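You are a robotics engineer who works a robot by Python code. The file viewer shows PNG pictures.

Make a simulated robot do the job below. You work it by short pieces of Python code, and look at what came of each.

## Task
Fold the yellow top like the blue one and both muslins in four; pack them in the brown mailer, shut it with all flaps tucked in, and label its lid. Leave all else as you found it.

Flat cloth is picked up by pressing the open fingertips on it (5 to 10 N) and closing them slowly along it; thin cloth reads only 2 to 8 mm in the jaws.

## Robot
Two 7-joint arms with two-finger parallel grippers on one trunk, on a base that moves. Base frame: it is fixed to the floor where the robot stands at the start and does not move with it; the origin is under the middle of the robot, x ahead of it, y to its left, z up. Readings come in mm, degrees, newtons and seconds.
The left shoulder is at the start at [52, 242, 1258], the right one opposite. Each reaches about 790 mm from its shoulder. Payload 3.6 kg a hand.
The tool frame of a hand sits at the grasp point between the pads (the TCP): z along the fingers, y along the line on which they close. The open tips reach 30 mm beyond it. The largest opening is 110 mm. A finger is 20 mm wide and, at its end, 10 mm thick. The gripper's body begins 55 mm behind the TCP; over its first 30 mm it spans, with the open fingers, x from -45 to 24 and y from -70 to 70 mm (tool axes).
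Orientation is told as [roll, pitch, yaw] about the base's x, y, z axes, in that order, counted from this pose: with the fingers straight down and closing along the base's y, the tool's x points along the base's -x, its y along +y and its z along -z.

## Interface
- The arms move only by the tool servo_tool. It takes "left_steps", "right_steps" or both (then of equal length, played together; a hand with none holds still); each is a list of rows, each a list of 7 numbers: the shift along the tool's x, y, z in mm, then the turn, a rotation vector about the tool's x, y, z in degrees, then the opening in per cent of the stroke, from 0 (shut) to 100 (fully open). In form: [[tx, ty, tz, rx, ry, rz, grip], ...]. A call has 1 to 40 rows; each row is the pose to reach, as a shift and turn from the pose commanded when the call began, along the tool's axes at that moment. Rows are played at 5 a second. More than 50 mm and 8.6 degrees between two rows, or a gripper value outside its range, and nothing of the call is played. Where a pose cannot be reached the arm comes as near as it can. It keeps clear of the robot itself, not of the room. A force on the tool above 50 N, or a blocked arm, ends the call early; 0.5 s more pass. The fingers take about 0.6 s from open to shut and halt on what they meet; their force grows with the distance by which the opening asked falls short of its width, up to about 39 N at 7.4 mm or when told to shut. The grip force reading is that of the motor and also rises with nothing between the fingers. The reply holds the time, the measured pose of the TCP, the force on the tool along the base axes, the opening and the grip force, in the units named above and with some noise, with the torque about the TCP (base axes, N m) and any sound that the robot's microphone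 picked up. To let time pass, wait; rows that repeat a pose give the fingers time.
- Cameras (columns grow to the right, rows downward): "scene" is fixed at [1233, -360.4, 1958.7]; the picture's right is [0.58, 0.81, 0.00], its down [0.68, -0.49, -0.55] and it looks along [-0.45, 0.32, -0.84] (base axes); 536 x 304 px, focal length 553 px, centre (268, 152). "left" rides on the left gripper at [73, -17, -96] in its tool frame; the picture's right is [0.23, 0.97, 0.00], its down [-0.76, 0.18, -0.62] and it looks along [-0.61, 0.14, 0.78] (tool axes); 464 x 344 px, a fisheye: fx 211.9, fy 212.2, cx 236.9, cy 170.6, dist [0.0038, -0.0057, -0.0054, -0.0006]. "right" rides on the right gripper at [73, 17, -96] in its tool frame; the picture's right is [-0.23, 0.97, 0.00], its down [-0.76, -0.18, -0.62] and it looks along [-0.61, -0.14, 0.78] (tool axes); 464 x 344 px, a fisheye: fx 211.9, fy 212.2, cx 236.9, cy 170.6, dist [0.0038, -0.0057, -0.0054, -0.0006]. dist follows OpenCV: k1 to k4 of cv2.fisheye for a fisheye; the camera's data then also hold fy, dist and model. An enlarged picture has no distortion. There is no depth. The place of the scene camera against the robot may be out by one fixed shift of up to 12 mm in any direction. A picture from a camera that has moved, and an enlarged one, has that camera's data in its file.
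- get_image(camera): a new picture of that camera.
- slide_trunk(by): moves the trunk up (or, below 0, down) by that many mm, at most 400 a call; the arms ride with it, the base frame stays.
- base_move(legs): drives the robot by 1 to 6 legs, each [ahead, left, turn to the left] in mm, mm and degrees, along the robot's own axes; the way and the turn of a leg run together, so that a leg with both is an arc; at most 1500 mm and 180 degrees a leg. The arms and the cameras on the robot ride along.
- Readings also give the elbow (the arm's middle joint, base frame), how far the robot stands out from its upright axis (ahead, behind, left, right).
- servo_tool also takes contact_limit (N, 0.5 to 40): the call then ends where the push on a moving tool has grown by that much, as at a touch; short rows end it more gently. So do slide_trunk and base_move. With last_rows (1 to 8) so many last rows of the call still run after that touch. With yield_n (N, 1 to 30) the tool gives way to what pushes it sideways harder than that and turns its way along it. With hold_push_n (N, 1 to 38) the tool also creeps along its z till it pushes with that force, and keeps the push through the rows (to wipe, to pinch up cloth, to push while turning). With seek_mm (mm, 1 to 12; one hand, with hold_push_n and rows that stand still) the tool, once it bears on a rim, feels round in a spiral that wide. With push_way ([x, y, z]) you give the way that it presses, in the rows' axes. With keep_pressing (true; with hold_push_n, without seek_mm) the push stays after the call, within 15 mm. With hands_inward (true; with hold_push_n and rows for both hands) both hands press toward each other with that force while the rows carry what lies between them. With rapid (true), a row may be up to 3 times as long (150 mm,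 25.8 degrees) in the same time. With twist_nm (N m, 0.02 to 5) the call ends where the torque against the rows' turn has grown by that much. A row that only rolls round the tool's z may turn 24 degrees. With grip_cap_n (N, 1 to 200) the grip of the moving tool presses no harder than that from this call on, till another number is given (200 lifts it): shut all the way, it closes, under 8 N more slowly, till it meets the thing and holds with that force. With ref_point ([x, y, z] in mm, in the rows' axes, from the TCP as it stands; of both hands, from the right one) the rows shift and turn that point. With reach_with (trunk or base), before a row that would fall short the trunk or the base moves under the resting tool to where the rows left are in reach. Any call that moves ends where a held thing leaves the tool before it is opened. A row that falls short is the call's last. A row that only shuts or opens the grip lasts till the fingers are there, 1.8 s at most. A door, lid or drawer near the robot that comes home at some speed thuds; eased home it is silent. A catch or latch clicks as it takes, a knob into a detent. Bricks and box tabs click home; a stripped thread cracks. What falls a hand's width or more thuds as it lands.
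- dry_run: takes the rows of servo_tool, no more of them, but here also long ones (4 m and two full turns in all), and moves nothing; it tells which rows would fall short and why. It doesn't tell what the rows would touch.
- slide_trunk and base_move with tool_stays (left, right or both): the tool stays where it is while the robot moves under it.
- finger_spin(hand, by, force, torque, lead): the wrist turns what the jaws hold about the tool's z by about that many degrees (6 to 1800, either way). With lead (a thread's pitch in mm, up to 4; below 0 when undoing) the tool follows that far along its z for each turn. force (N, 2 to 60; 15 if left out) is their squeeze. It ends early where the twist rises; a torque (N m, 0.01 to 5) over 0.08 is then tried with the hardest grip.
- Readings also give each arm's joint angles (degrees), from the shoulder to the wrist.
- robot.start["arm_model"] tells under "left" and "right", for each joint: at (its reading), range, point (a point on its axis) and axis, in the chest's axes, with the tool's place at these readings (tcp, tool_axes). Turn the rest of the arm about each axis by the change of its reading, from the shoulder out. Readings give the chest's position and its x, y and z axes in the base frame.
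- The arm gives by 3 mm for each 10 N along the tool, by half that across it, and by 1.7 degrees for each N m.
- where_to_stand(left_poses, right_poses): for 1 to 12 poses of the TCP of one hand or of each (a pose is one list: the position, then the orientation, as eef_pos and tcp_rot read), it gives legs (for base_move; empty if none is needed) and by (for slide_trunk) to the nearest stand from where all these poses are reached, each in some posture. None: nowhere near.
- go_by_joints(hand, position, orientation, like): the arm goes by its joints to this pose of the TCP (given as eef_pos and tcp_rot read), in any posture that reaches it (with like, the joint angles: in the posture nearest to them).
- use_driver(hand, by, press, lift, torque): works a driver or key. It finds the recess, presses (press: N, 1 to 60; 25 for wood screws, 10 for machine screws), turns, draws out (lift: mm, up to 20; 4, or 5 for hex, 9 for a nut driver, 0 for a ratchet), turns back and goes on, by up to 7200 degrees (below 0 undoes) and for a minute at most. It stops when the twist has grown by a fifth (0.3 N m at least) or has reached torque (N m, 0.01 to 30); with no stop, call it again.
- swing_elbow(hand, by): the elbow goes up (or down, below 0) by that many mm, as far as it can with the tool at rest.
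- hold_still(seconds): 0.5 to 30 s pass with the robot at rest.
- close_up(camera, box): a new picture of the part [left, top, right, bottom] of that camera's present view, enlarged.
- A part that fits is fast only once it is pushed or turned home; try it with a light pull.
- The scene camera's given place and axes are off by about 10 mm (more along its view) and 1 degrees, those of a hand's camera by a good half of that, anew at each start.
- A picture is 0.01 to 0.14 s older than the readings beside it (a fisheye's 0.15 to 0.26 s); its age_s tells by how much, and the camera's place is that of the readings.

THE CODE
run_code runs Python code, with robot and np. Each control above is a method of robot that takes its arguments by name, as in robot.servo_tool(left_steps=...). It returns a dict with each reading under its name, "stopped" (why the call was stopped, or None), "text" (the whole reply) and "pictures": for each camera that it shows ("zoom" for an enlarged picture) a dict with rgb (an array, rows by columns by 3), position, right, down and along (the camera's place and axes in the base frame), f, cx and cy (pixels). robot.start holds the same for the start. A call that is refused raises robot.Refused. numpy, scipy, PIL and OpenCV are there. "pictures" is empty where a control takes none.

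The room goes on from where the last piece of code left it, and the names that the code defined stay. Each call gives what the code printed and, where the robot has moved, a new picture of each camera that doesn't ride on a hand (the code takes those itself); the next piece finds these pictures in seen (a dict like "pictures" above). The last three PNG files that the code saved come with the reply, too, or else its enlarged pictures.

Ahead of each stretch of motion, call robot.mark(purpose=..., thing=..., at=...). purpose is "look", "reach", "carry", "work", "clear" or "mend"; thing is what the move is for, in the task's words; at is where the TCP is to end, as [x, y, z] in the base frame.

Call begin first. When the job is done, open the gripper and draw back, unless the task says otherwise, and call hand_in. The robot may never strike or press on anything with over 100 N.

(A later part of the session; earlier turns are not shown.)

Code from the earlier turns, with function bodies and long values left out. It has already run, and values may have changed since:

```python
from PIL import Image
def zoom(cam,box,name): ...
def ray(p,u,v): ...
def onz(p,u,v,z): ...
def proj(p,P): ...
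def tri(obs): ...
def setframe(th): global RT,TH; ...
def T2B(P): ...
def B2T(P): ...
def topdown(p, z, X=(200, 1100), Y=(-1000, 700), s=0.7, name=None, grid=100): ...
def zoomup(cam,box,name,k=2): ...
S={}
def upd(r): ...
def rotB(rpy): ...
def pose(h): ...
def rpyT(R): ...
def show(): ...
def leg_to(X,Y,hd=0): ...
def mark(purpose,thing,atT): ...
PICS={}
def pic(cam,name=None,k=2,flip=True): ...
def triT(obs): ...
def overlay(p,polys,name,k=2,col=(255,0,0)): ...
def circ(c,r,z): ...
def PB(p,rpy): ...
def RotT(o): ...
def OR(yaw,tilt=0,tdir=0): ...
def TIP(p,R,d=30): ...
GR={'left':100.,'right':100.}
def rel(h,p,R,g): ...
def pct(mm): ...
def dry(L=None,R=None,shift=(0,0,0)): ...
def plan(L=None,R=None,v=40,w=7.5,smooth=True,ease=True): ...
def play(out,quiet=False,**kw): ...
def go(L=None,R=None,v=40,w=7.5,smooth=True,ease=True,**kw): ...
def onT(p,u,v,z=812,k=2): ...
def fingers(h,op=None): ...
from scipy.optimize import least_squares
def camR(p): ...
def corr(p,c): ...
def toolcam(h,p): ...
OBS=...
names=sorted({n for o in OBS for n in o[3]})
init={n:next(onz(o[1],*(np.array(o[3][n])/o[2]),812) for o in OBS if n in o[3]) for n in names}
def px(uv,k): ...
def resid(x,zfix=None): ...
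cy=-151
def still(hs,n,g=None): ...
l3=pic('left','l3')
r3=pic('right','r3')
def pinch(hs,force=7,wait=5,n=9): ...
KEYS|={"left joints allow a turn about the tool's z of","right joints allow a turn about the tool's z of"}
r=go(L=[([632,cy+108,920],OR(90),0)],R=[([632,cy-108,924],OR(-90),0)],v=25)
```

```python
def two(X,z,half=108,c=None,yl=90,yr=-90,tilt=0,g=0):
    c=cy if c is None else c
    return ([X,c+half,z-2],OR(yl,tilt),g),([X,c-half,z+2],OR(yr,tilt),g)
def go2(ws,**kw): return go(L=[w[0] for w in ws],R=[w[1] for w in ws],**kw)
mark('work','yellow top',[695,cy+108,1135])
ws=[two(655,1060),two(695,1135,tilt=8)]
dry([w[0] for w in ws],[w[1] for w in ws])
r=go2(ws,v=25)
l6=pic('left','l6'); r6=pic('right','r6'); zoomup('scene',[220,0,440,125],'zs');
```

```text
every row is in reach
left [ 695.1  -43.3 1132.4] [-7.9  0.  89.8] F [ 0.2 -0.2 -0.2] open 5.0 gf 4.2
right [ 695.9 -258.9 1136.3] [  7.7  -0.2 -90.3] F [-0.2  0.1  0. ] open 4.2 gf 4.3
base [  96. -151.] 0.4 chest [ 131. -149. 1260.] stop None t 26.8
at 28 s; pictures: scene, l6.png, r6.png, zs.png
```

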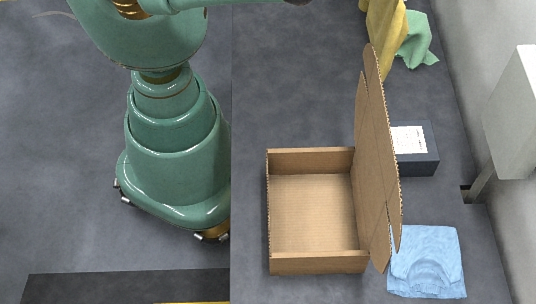

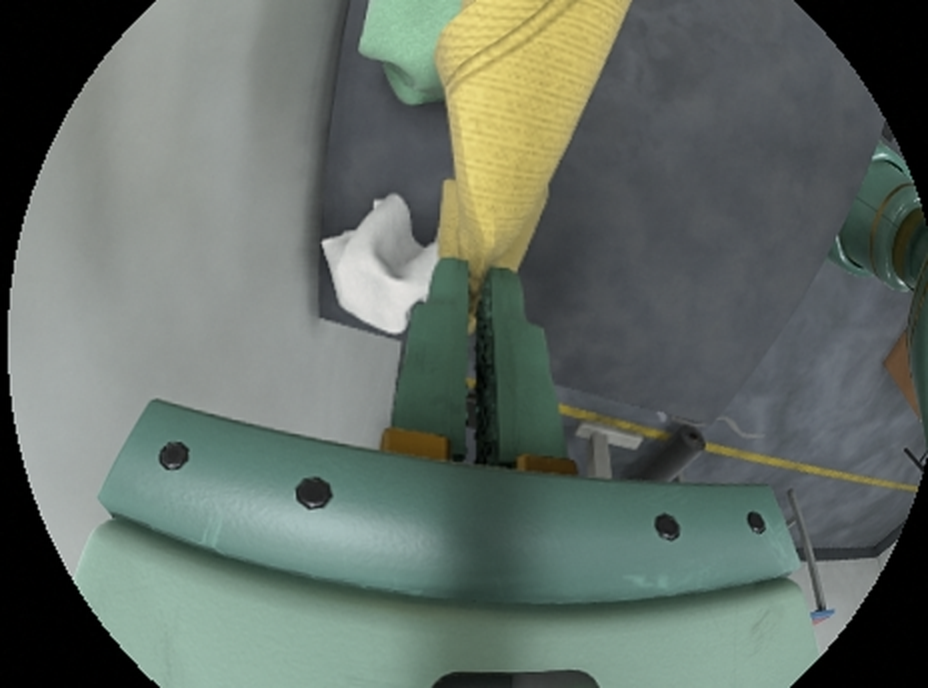

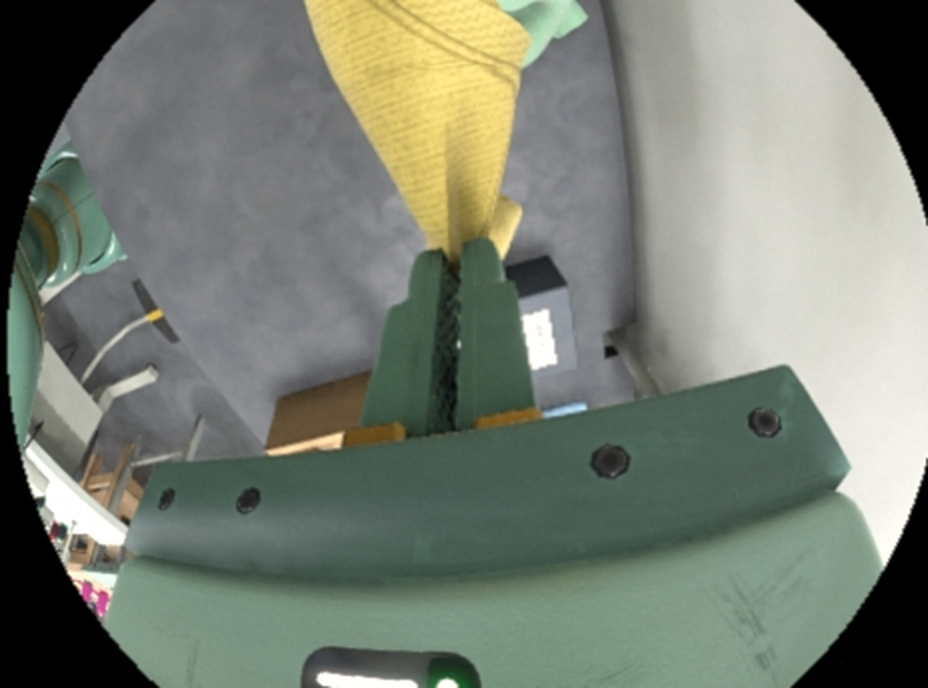

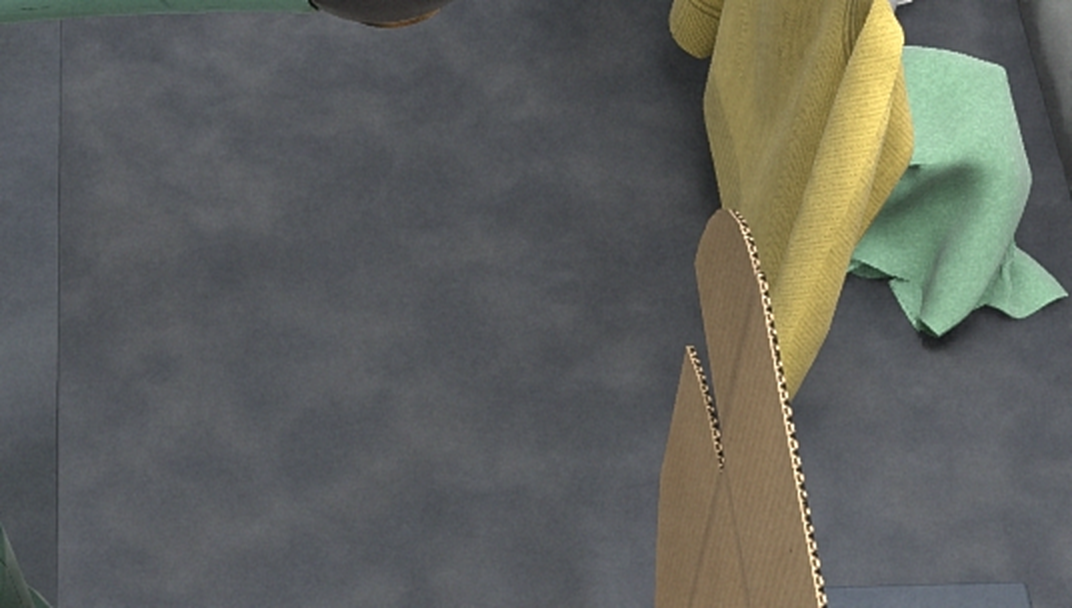

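```python
mark('work','yellow top',[395,cy+108,842])
ws=[two(678,1100,tilt=6),two(545,975,tilt=2),two(425,868),two(395,843)]
dry([w[0] for w in ws],[w[1] for w in ws])
r=go2(ws,v=22)
l7=pic('left','l7'); r7=pic('right','r7'); zoomup('scene',[220,0,440,125],'zs');
```

```text
every row is in reach
left [394.5 -43.7 842.2] [-0.1  0.1 90.4] F [ 0.1 -0.2 -0.1] open 5.0 gf 4.5
right [ 395.1 -258.9  845. ] [  0.3   0.1 -89.6] F [ 0.2 -0.3  0.5] open 4.2 gf 4.7
base [  96. -151.] 0.4 chest [ 130. -149. 1259.] stop None t 33.7
at 34 s; pictures: scene, l7.png, r7.png, zs.png
```

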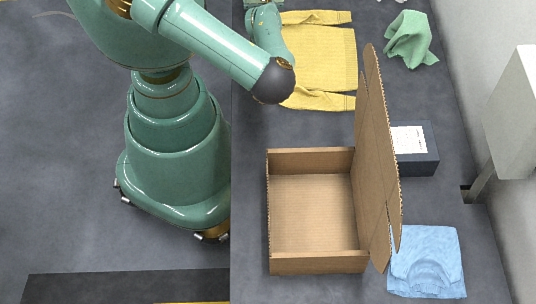

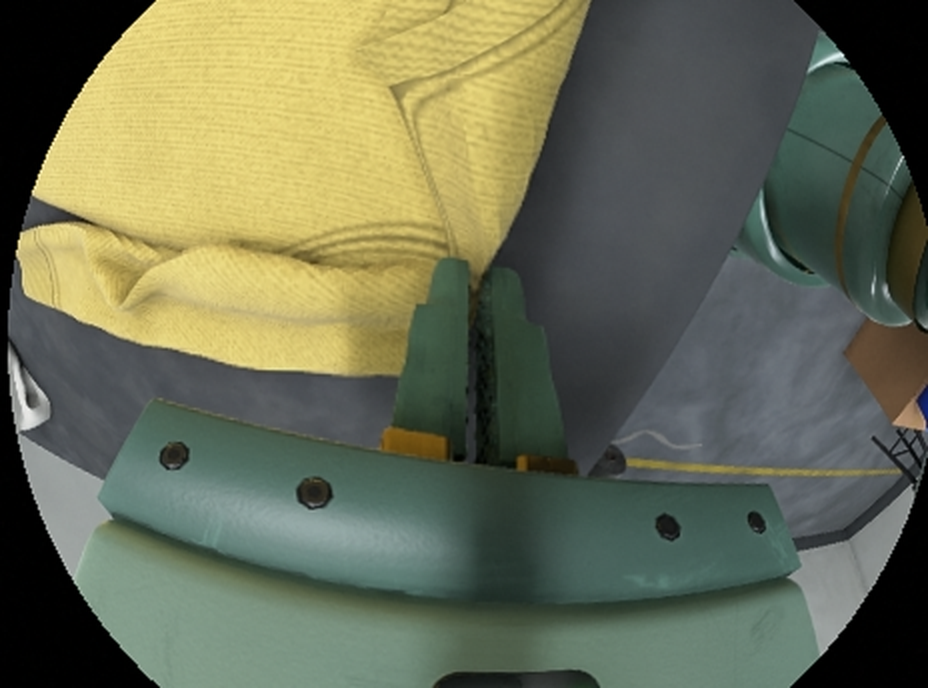

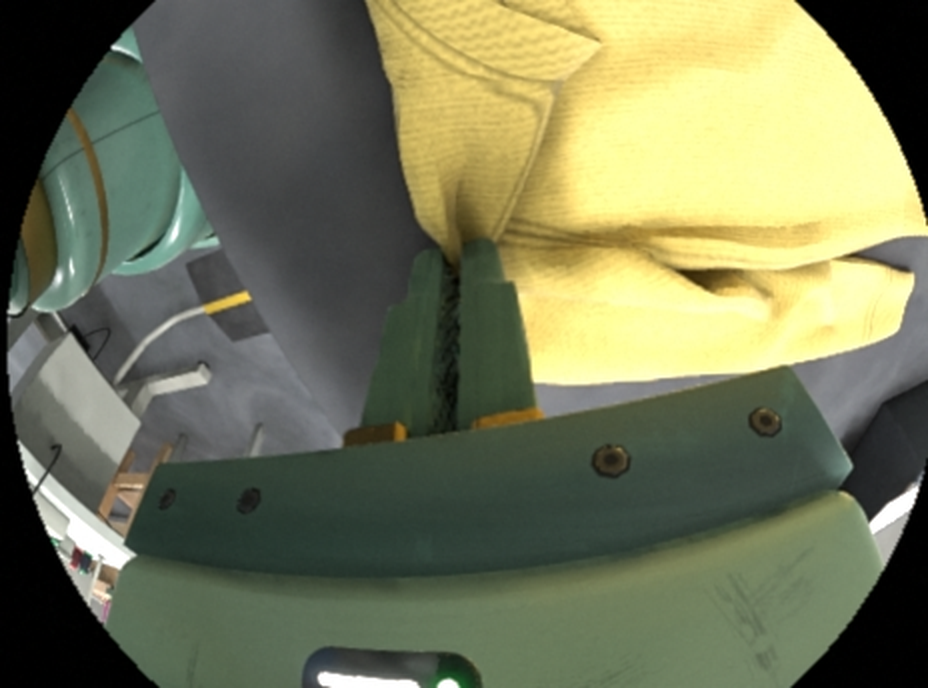

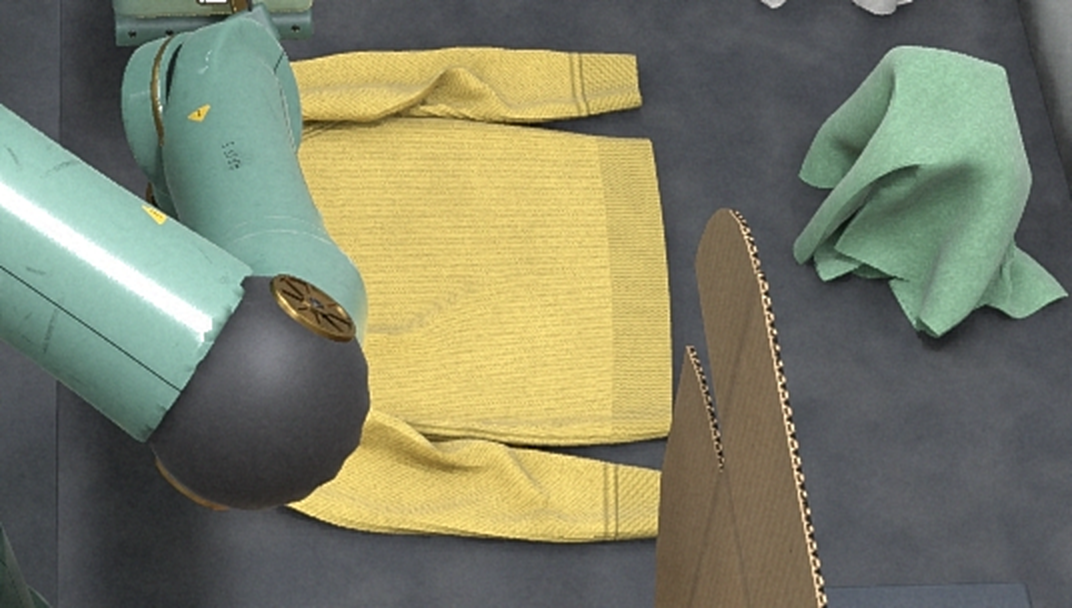

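```python
mark('clear','yellow top',[420,cy+150,960])
ws=[two(392,843,g=pct(30)),two(388,870,g=pct(36)),two(420,960,half=150,yl=50,yr=-50,g=pct(36))]
r=upd(robot.servo_tool(**still(['left','right'],1,pct(30)))); GR['left']=GR['right']=pct(30)
r=go2(ws[1:],v=30)
l8=pic('left','l8'); r8=pic('right','r8'); zoomup('scene',[220,0,440,125],'zs');
```

```text
left [ 4.200e+02 -8.000e-01  9.573e+02] [ 0.2  0.1 50.1] F [-0.1 -0.3 -0.5] open 36.1 gf 0.1
right [ 419.5 -301.5  962.2] [  0.3  -0.3 -50.3] F [-0.4 -0.1  0.5] open 36.4 gf 0.0
base [  96. -151.] 0.4 chest [ 131. -149. 1259.] stop None t 36.6
at 37 s; pictures: scene, l8.png, r8.png, zs.png
```

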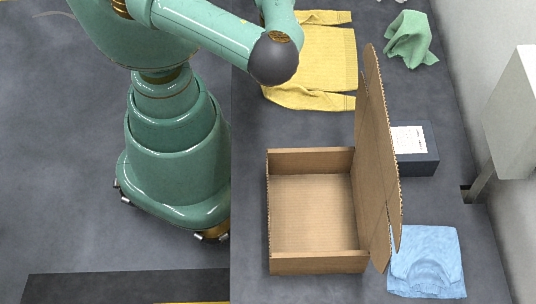

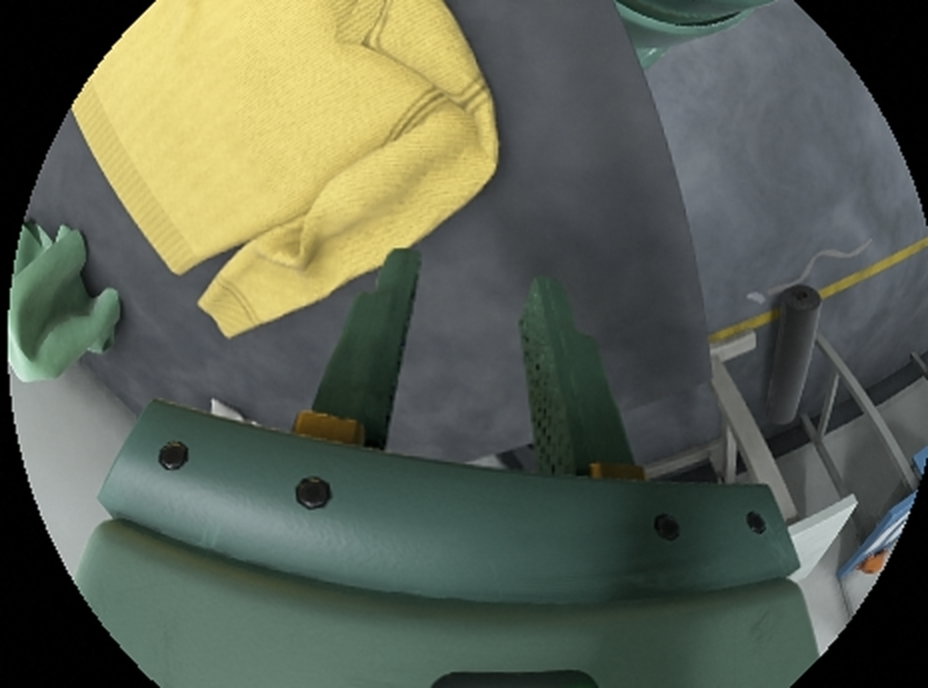

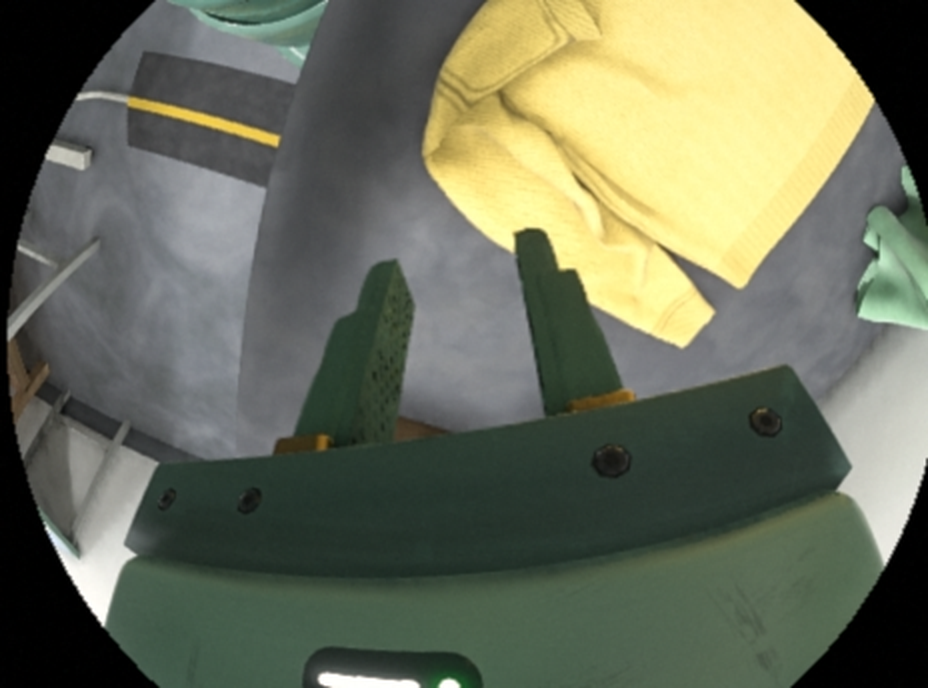

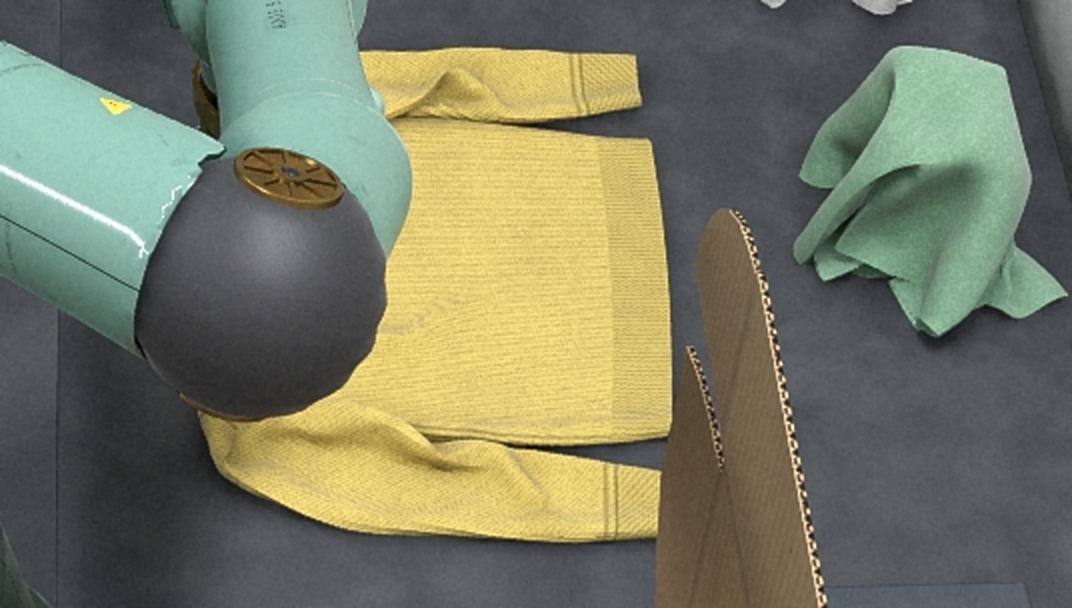

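```python
OBS+= [('left',l3,2,dict(neckL=(324,45),pitL=(681,379),hemL=(891,396))),('right',r3,2,dict(neckR=(629,22),pitR=(272,371),hemR=(56,396)))]
x0=np.r_[np.zeros(18),803,np.concatenate([init[n][:2] for n in names]),np.zeros(3*len(OBS)),50,25,22,-60,0,0]
sol=least_squares(resid,x0,loss='soft_l1',kwargs=dict(zfix=803)); x=sol.x
print(sol.cost, x[:18].reshape(3,6).round(2), x[18])
o=19+2*len(names); print(B2T(x[o:o+3*len(OBS)].reshape(-1,3)).round(1))
for i,n in enumerate(names): print(n,B2T(np.r_[x[19+2*i:21+2*i],x[18]]).round(1))
CC={'left':x[0:6].copy(),'right':x[6:12].copy(),'scene':x[12:18].copy()}
Dsc=x[o+18:o+21].copy()
def fix(p,cam):
    q=corr(p,CC[cam]) if not p.get('zoomed') else p
    if cam=='scene': q['position']=q['position']-Dsc
    q['cam']=cam; return q
def pic(cam,name=None,k=2):
    r=upd(robot.get_image(camera=cam)); p=fix(r['pictures'][cam],cam)
    p['hand']={h:(pose(h),S[h+'_opening']) for h in('left','right')}
    if name:
        PICS[name]=p
        im=Image.fromarray(p['rgb']); im=im.resize((im.width*k,im.height*k),Image.LANCZOS); im.save(name+'.png')
    return p
RAW={c:None for c in CC}
def zoomc(cam,box,name=None,k=2):
    "enlarged picture with the camera correction applied"
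    b=robot.get_image(camera=cam)['pictures'][cam]; bf=fix(b,cam)
    p=dict(robot.close_up(camera=cam,box=[int(v) for v in box])['pictures']['zoom'])
    dR=camR(bf)@np.linalg.inv(camR(b)); p['position']=bf['position']
    for key in('right','down','along'): p[key]=dR@np.array(p[key])
    if name:
        im=Image.fromarray(p['rgb']); im.resize((im.width*k,im.height*k),Image.LANCZOS).save(name+'.png'); PICS[name]=p
    return p
ZT=802
def onT(p,u,v,z=None,k=2): return B2T(onz(p,(u+0.5)/k-0.5,(v+0.5)/k-0.5,ZT+2 if z is None else z)).round(1)
l8=pic('left'); r8=pic('right')
topdown(l8,806,X=(290,750),Y=(-400,120),s=2,name='td_l',grid=50);topdown(r8,806,X=(290,750),Y=(-400,120),s=2,name='td_r',grid=50);
```

```text
43.17569912282765 [[ 1.14 -3.95  7.37 -0.79 -0.26 -0.17]
 [ 3.07  1.58  9.87 -0.68 -0.11  0.71]
 [ 2.24 -1.17 10.79 -0.21 -0.52 -0.31]] 802.8527787944498
[[-3.1 -1.1 -1.8]
 [-0.5 -0.  -0.4]
 [ 3.6  2.9  1.4]
 [ 0.4  0.5  0.7]
 [-0.8 -2.9 -0.3]
 [ 2.6  1.9  0.1]
 [-0.1 -0.1  0.2]
 [-2.7 -4.5 -1.7]
 [ 1.2  2.6  0.7]]
hemL [347.2 -34.  802.9]
hemR [ 349.3 -269.   802.9]
neckL [ 683.7 -103.8  802.9]
neckR [ 687.3 -196.6  802.9]
pitL [531.5 -13.7 802.9]
pitR [ 532.9 -288.2  802.9]
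shL [644.3 -29.1 802.9]
shR [ 647.  -273.4  802.9]
at 37 s; pictures: td_l.png, td_r.png
```

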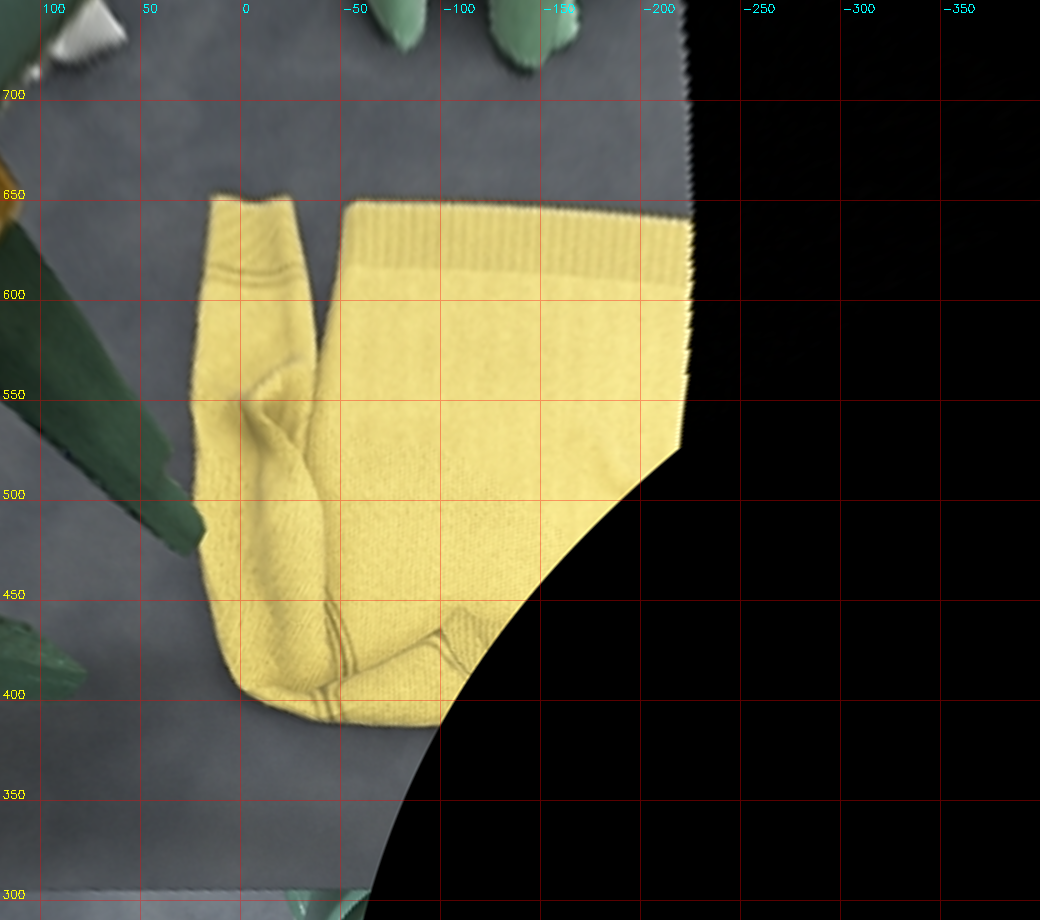

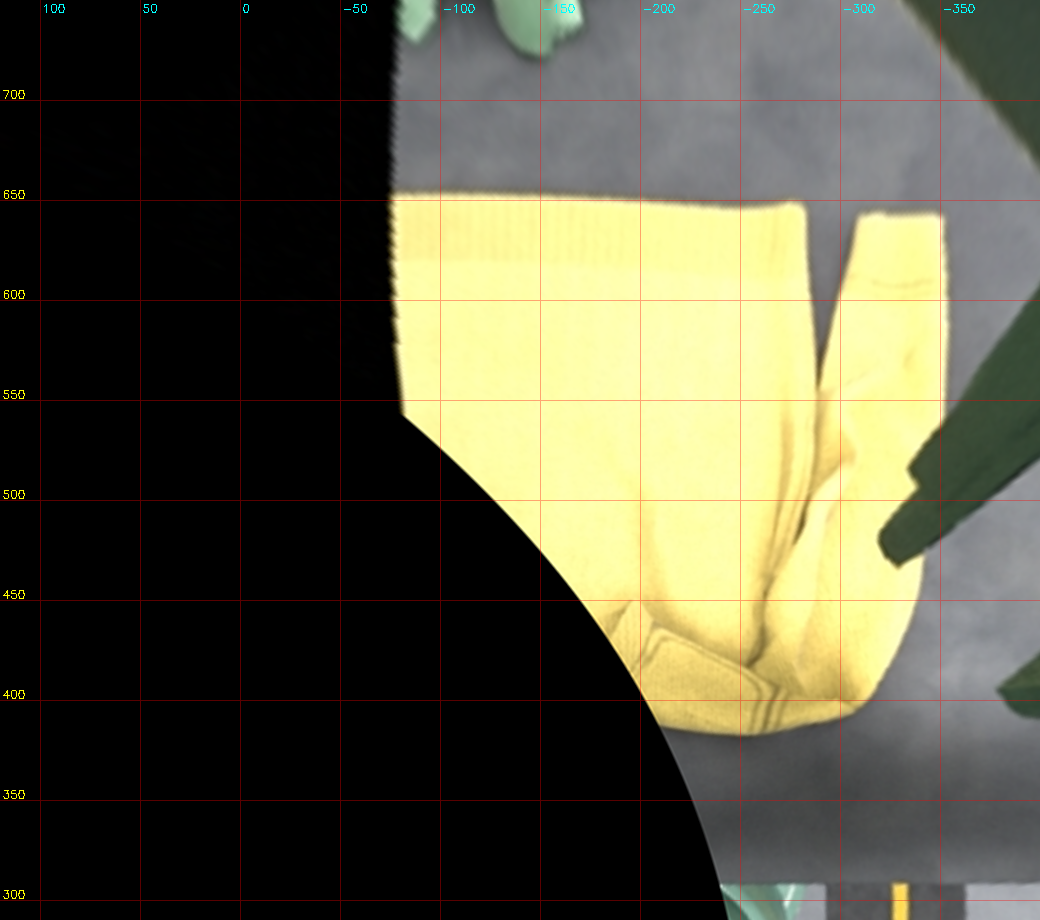

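```python
dry(R=[([465,-152,880],OR(0),pct(70)),([465,-152,836],OR(0),pct(70)),([400,-152,838],OR(0),pct(70)),([360,-152,845],OR(0),pct(70)),([335,-152,840],OR(0),pct(70)),([320,-152,840],OR(0),pct(70))]);
dry(L=[([625,5,900],OR(0),pct(36)),([625,5,836],OR(0),pct(36)),([625,-80,930],OR(0),0),([625,-180,845],OR(0),0)],R=[([430,0,900],OR(0),pct(36)),([430,0,836],OR(0),pct(36)),([430,-80,930],OR(0),0),([430,-160,845],OR(0),0)]);
```

```text
every row is in reach
every row is in reach
at 37 s; pictures: scene
```

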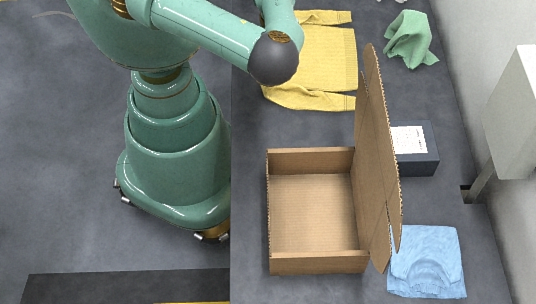

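```python
mark('mend','yellow top',[466,-152,836])
r=go(L=[([560,5,950],OR(15),pct(36)),([622,0,930],OR(0),pct(36))],R=[([460,-185,920],OR(-12),pct(60)),([468,-152,858],OR(0),pct(68))])
r9=pic('right','r9'); l9=pic('left','l9')
topdown(r9,808,X=(330,600),Y=(-320,20),s=3,name='td_r',grid=50);
```

```text
left [6.223e+02 1.000e-01 9.307e+02] [-0.1  0.   0. ] F [ 0.3 -0.2  0. ] open 36.1 gf 0.0
right [ 466.8 -151.6  857.4] [0.1 0.  0.2] F [-0.  -0.1  0.7] open 66.4 gf 0.1
base [  96. -151.] 0.4 chest [ 131. -149. 1259.] stop None t 38.9
at 39 s; pictures: scene, r9.png, l9.png, td_r.png
```

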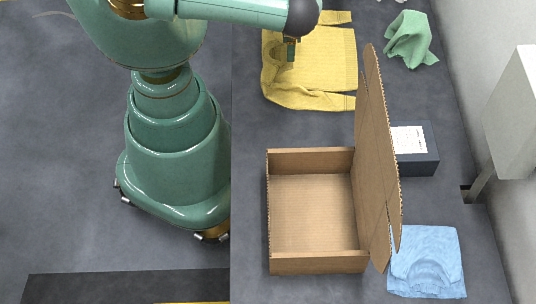

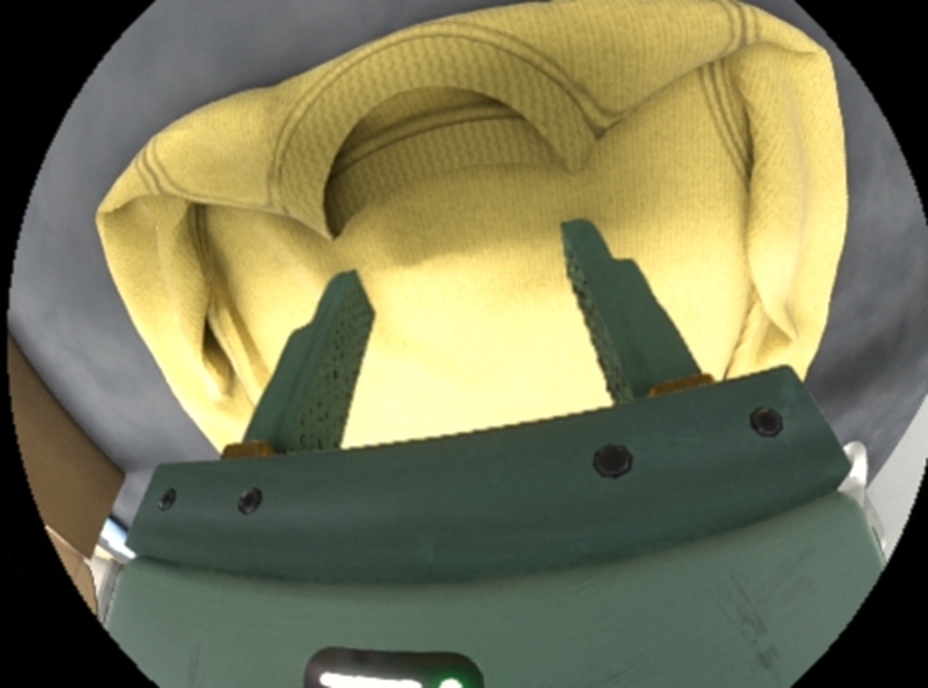

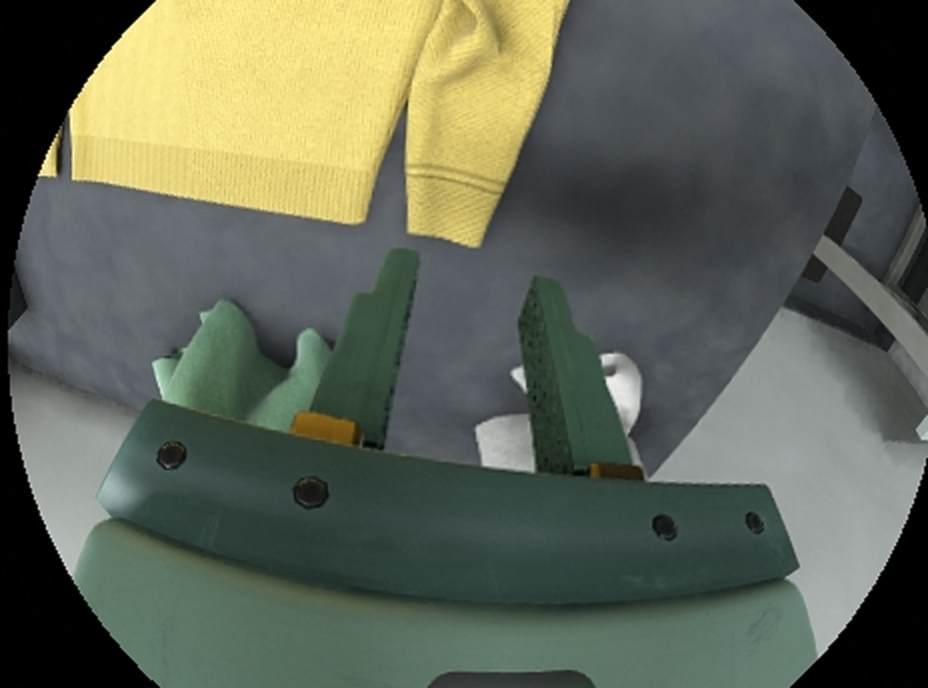

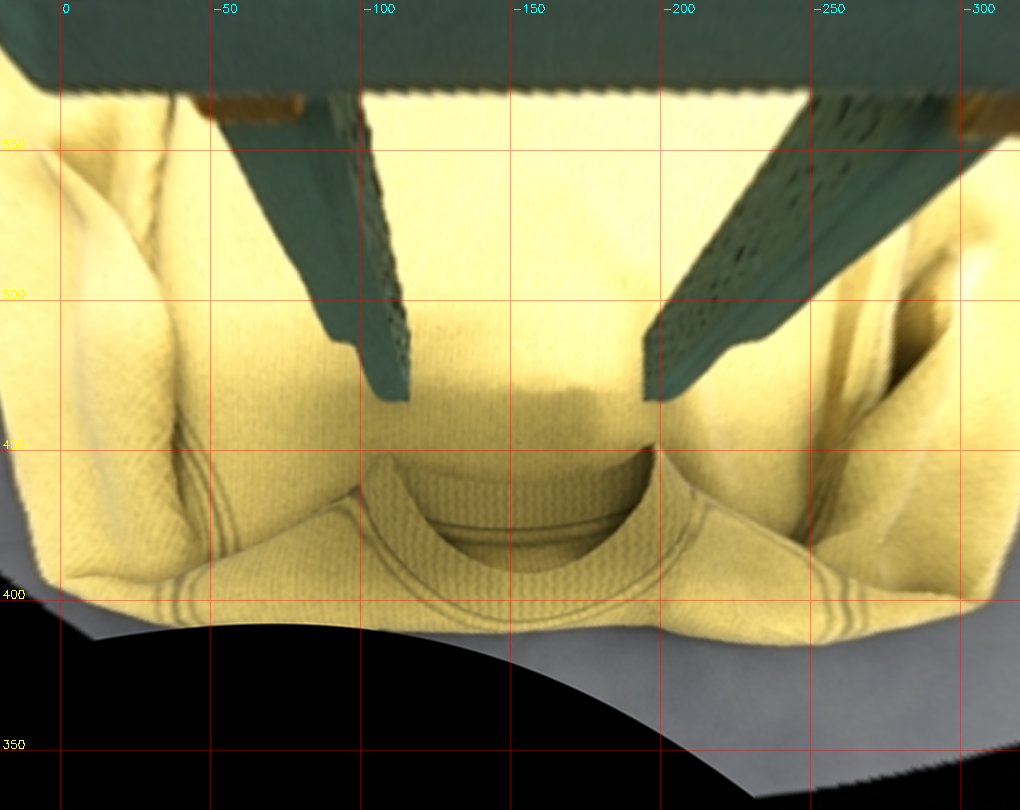

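```python
r=go(R=[([467,-154,843],OR(0),pct(82))],v=15)
r=go(R=[([467,-154,830],OR(0),pct(82))],v=3,ease=False,contact_limit=1.5)
```

```text
left [ 6.224e+02 -1.000e-01  9.308e+02] [-0.1 -0.2  0.1] F [-0.1  0.   0. ] open 36.1 gf 0.0
right [ 466.7 -154.4  843.3] [0.1 0.1 0.2] F [ 0.1 -0.1  0.4] open 82.3 gf 0.1
base [  96. -151.] 0.4 chest [ 131. -149. 1259.] stop None t 39.7
!! ["stopped in row 5 (right hand): the force on the tool changed by as much as was asked; the commanded pose now lies on the row's line, as far along as the tool got"]
left [ 6.222e+02 -2.000e-01  9.307e+02] [-0.1 -0.2  0.1] F [-0.1  0.1  0.2] open 36.1 gf 0.1
right [ 467.4 -153.7  835.3] [-0.1  0.1 -0.1] F [ 0.1 -0.1  1.6] open 82.3 gf 0.1
base [  96. -151.] 0.4 chest [ 130. -149. 1259.] stop stopped in row 5 (right hand): the force on the tool changed by as much as was asked; the commanded pose now lies on the row's line, as far along as the tool got t 41.2
at 41 s; pictures: scene
```

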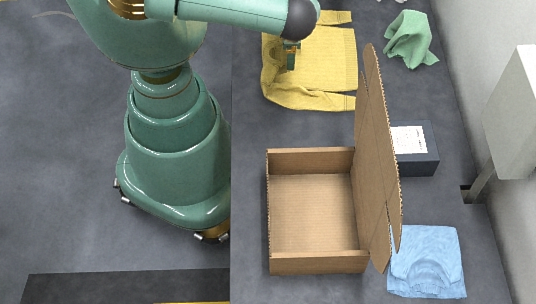

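```python
mark('mend','yellow top',[385,-154,841])
r=go(R=[([464,-154,837.8],OR(0)),([430,-154,838],OR(0)),([385,-154,841],OR(0))],v=14)
r10=pic('right','r10'); zoomc('scene',[220,0,400,125],'zs');
```

```text
left [ 6.224e+02 -2.000e-01  9.307e+02] [-0.1 -0.2  0.1] F [0.1 0.2 0.2] open 36.1 gf 0.1
right [ 385.4 -153.8  840.8] [-0.1  0.1 -0.1] F [ 0.2 -0.5  0.6] open 82.3 gf 0.0
base [  96. -151.] 0.4 chest [ 131. -149. 1259.] stop None t 43.0
at 44 s; pictures: scene, r10.png, zs.png
```

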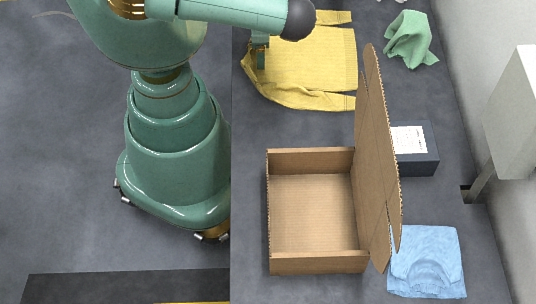

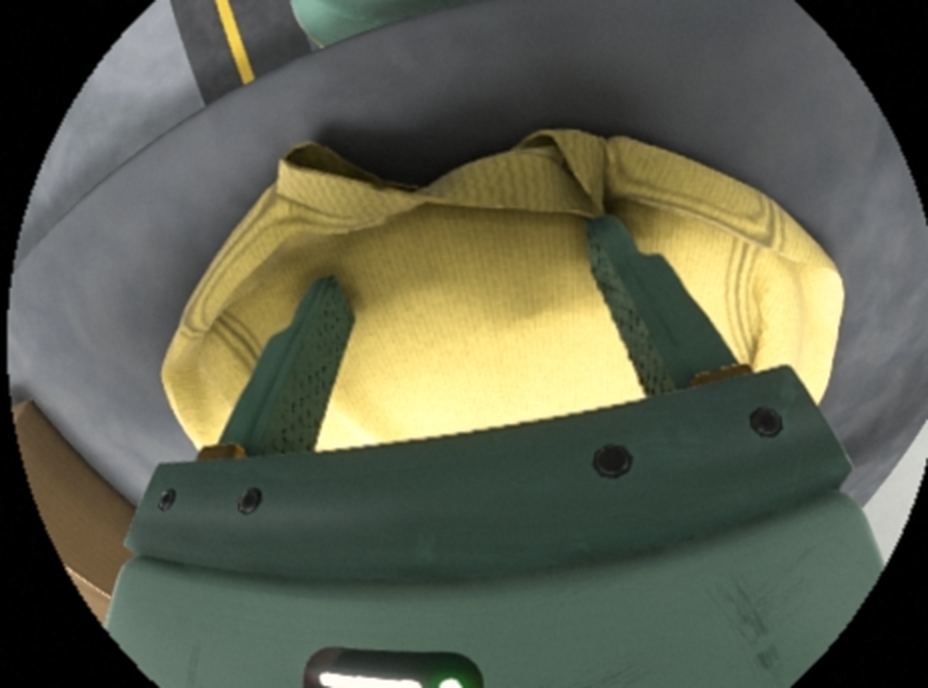

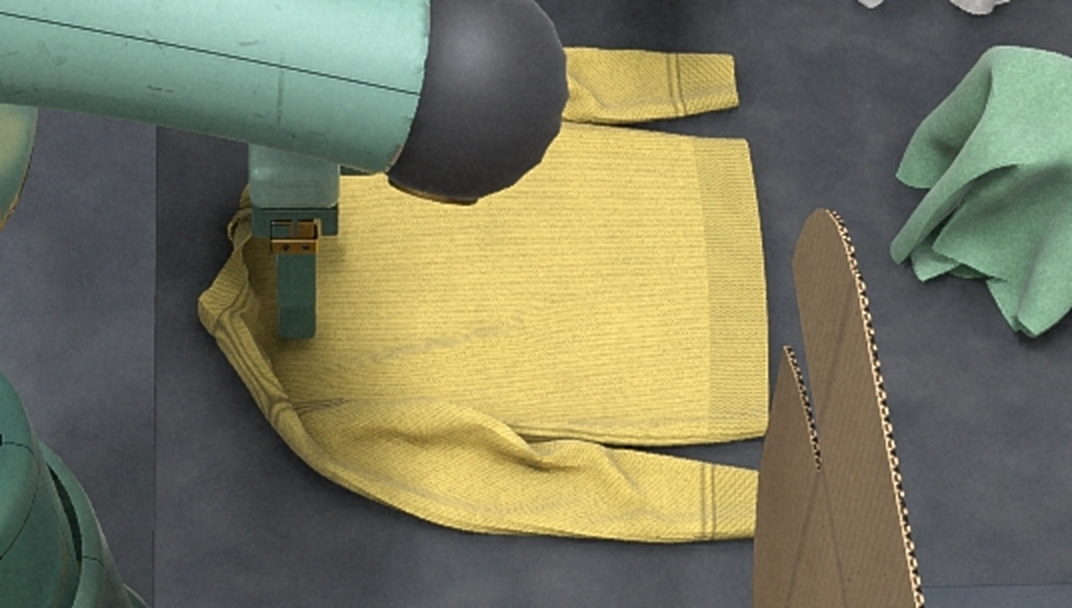

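```python
mark('mend','yellow top',[325,-154,840])
r=go(R=[([350,-154,840],OR(0)),([326,-154,839],OR(0)),([322,-152,860],OR(0)),([370,-110,930],OR(0),pct(50))],v=[14,14,20,35])
r10=pic('right','r10'); zoomc('scene',[220,0,400,125],'zs');
topdown(r10,806,X=(290,600),Y=(-370,80),s=2.4,name='td_r',grid=50);
```

```text
!! ["right hand out of reach, approached as far as the arm can: row 7 (row 7: the arm would meet the robot's body; short by 4.0 mm and 0.0 degrees)"]
left [ 6.223e+02 -2.000e-01  9.307e+02] [-0.1 -0.2  0.1] F [-0.1  0.   0.1] open 36.1 gf 0.0
right [ 322.8 -150.   866.5] [-0.2 -0.3 -0.2] F [ 0.1 -0.4  0.1] open 77.3 gf 0.1
base [  96. -151.] 0.4 chest [ 131. -149. 1259.] stop None t 45.6
at 46 s; pictures: scene, r10.png, zs.png, td_r.png
```

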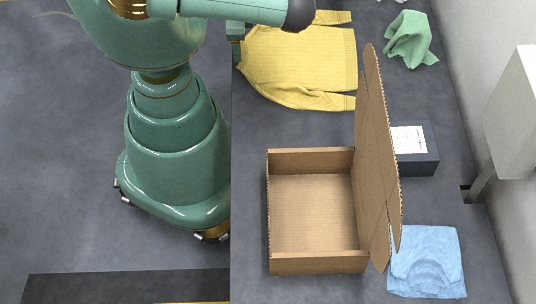

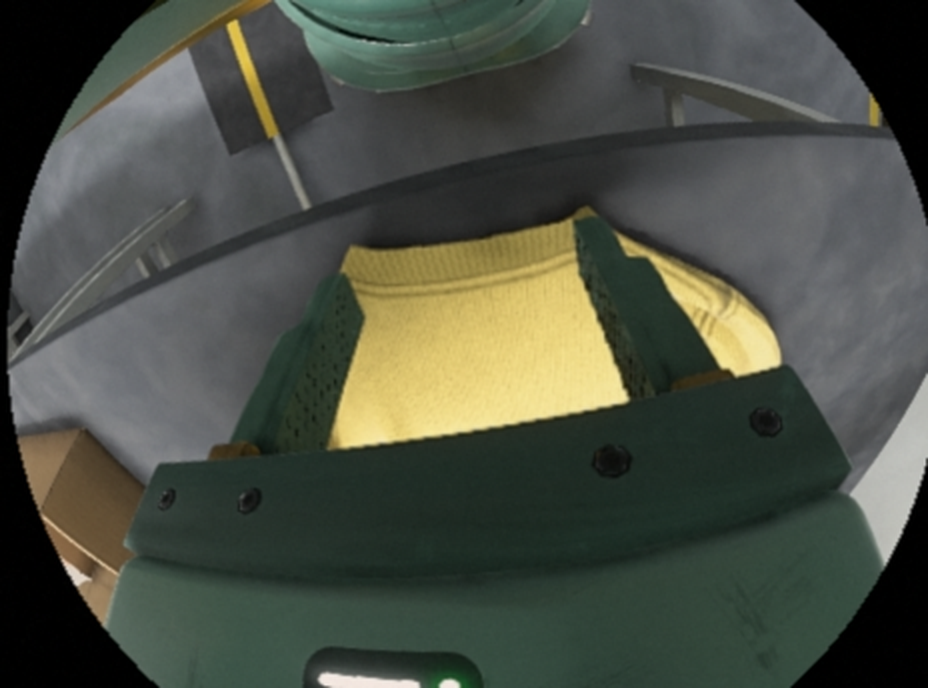

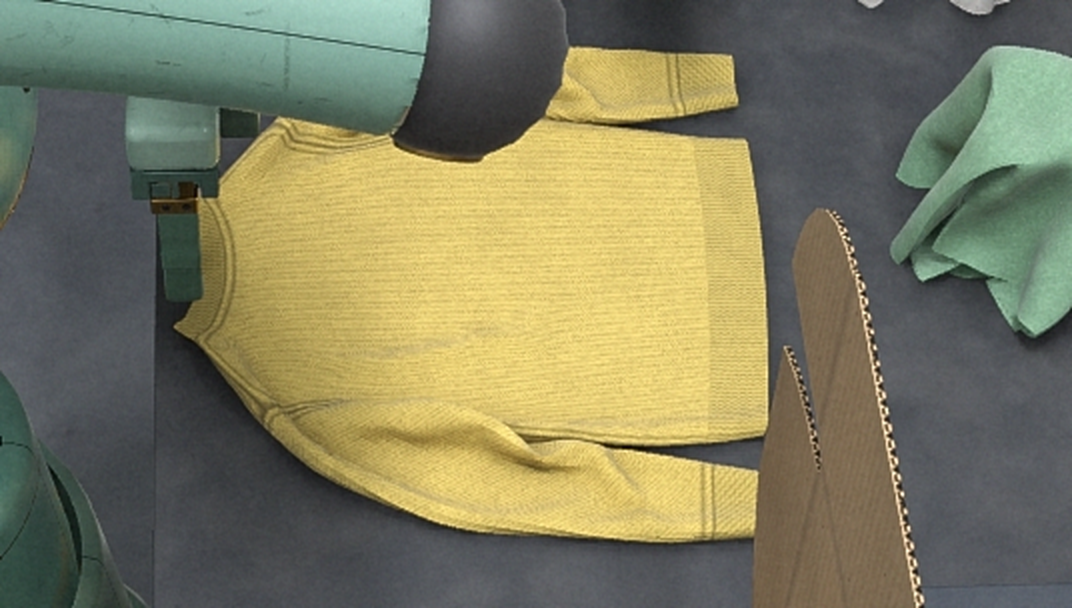

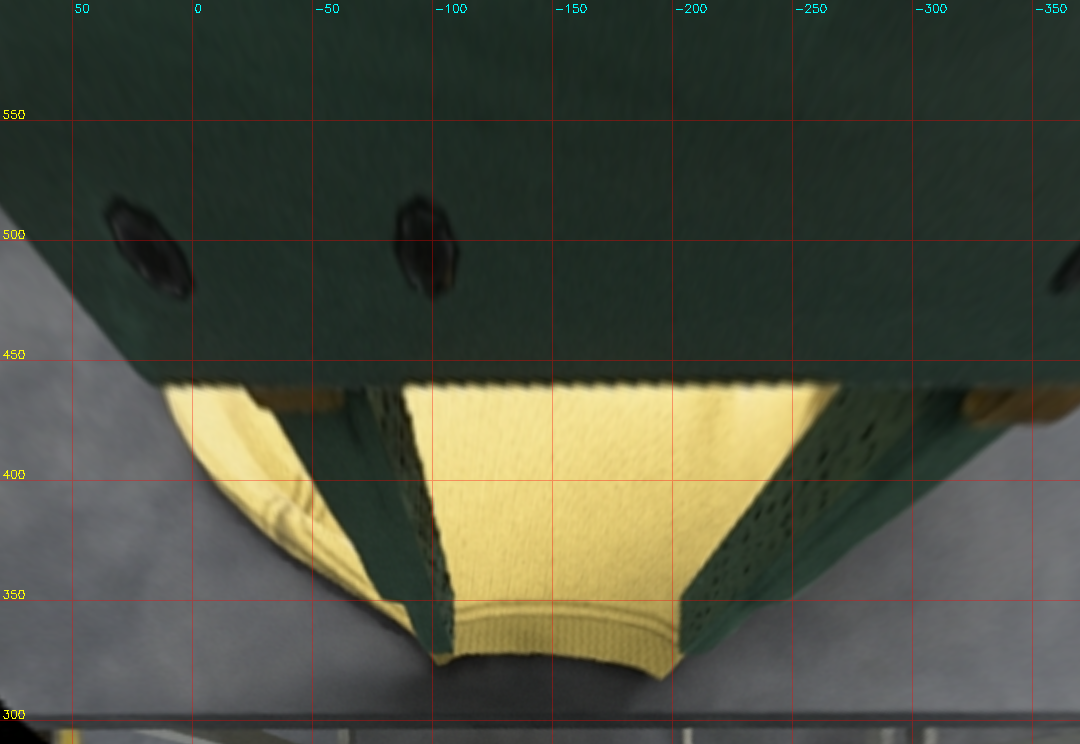

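```python
mark('reach','yellow top',[428,-4,850])
r=go(L=[([624,2,915],OR(-3),pct(32)),([625,3,890],OR(-3),pct(32)),([625,4,875],OR(-3),pct(32))],R=[([365,-125,900],OR(0),pct(55)),([415,-30,900],OR(-2),pct(38)),([428,-4,880],OR(-3),pct(36))])
r11=pic('right','r11'); l11=pic('left')
topdown(r11,808,X=(290,600),Y=(-250,120),s=2.6,name='td_r',grid=50);topdown(l11,805,X=(480,750),Y=(-300,120),s=2.6,name='td_l',grid=50);
```

```text
left [624.7   3.7 875.1] [-0.2 -0.1 -2.8] F [-0.1 -0.1  0.1] open 33.0 gf 0.1
right [427.8  -3.7 880.2] [ 0.1  0.2 -2.9] F [ 0.  -0.6  0.6] open 36.7 gf 0.0
base [  96. -151.] 0.4 chest [ 131. -149. 1259.] stop None t 47.5
at 48 s; pictures: scene, r11.png, td_r.png, td_l.png
```

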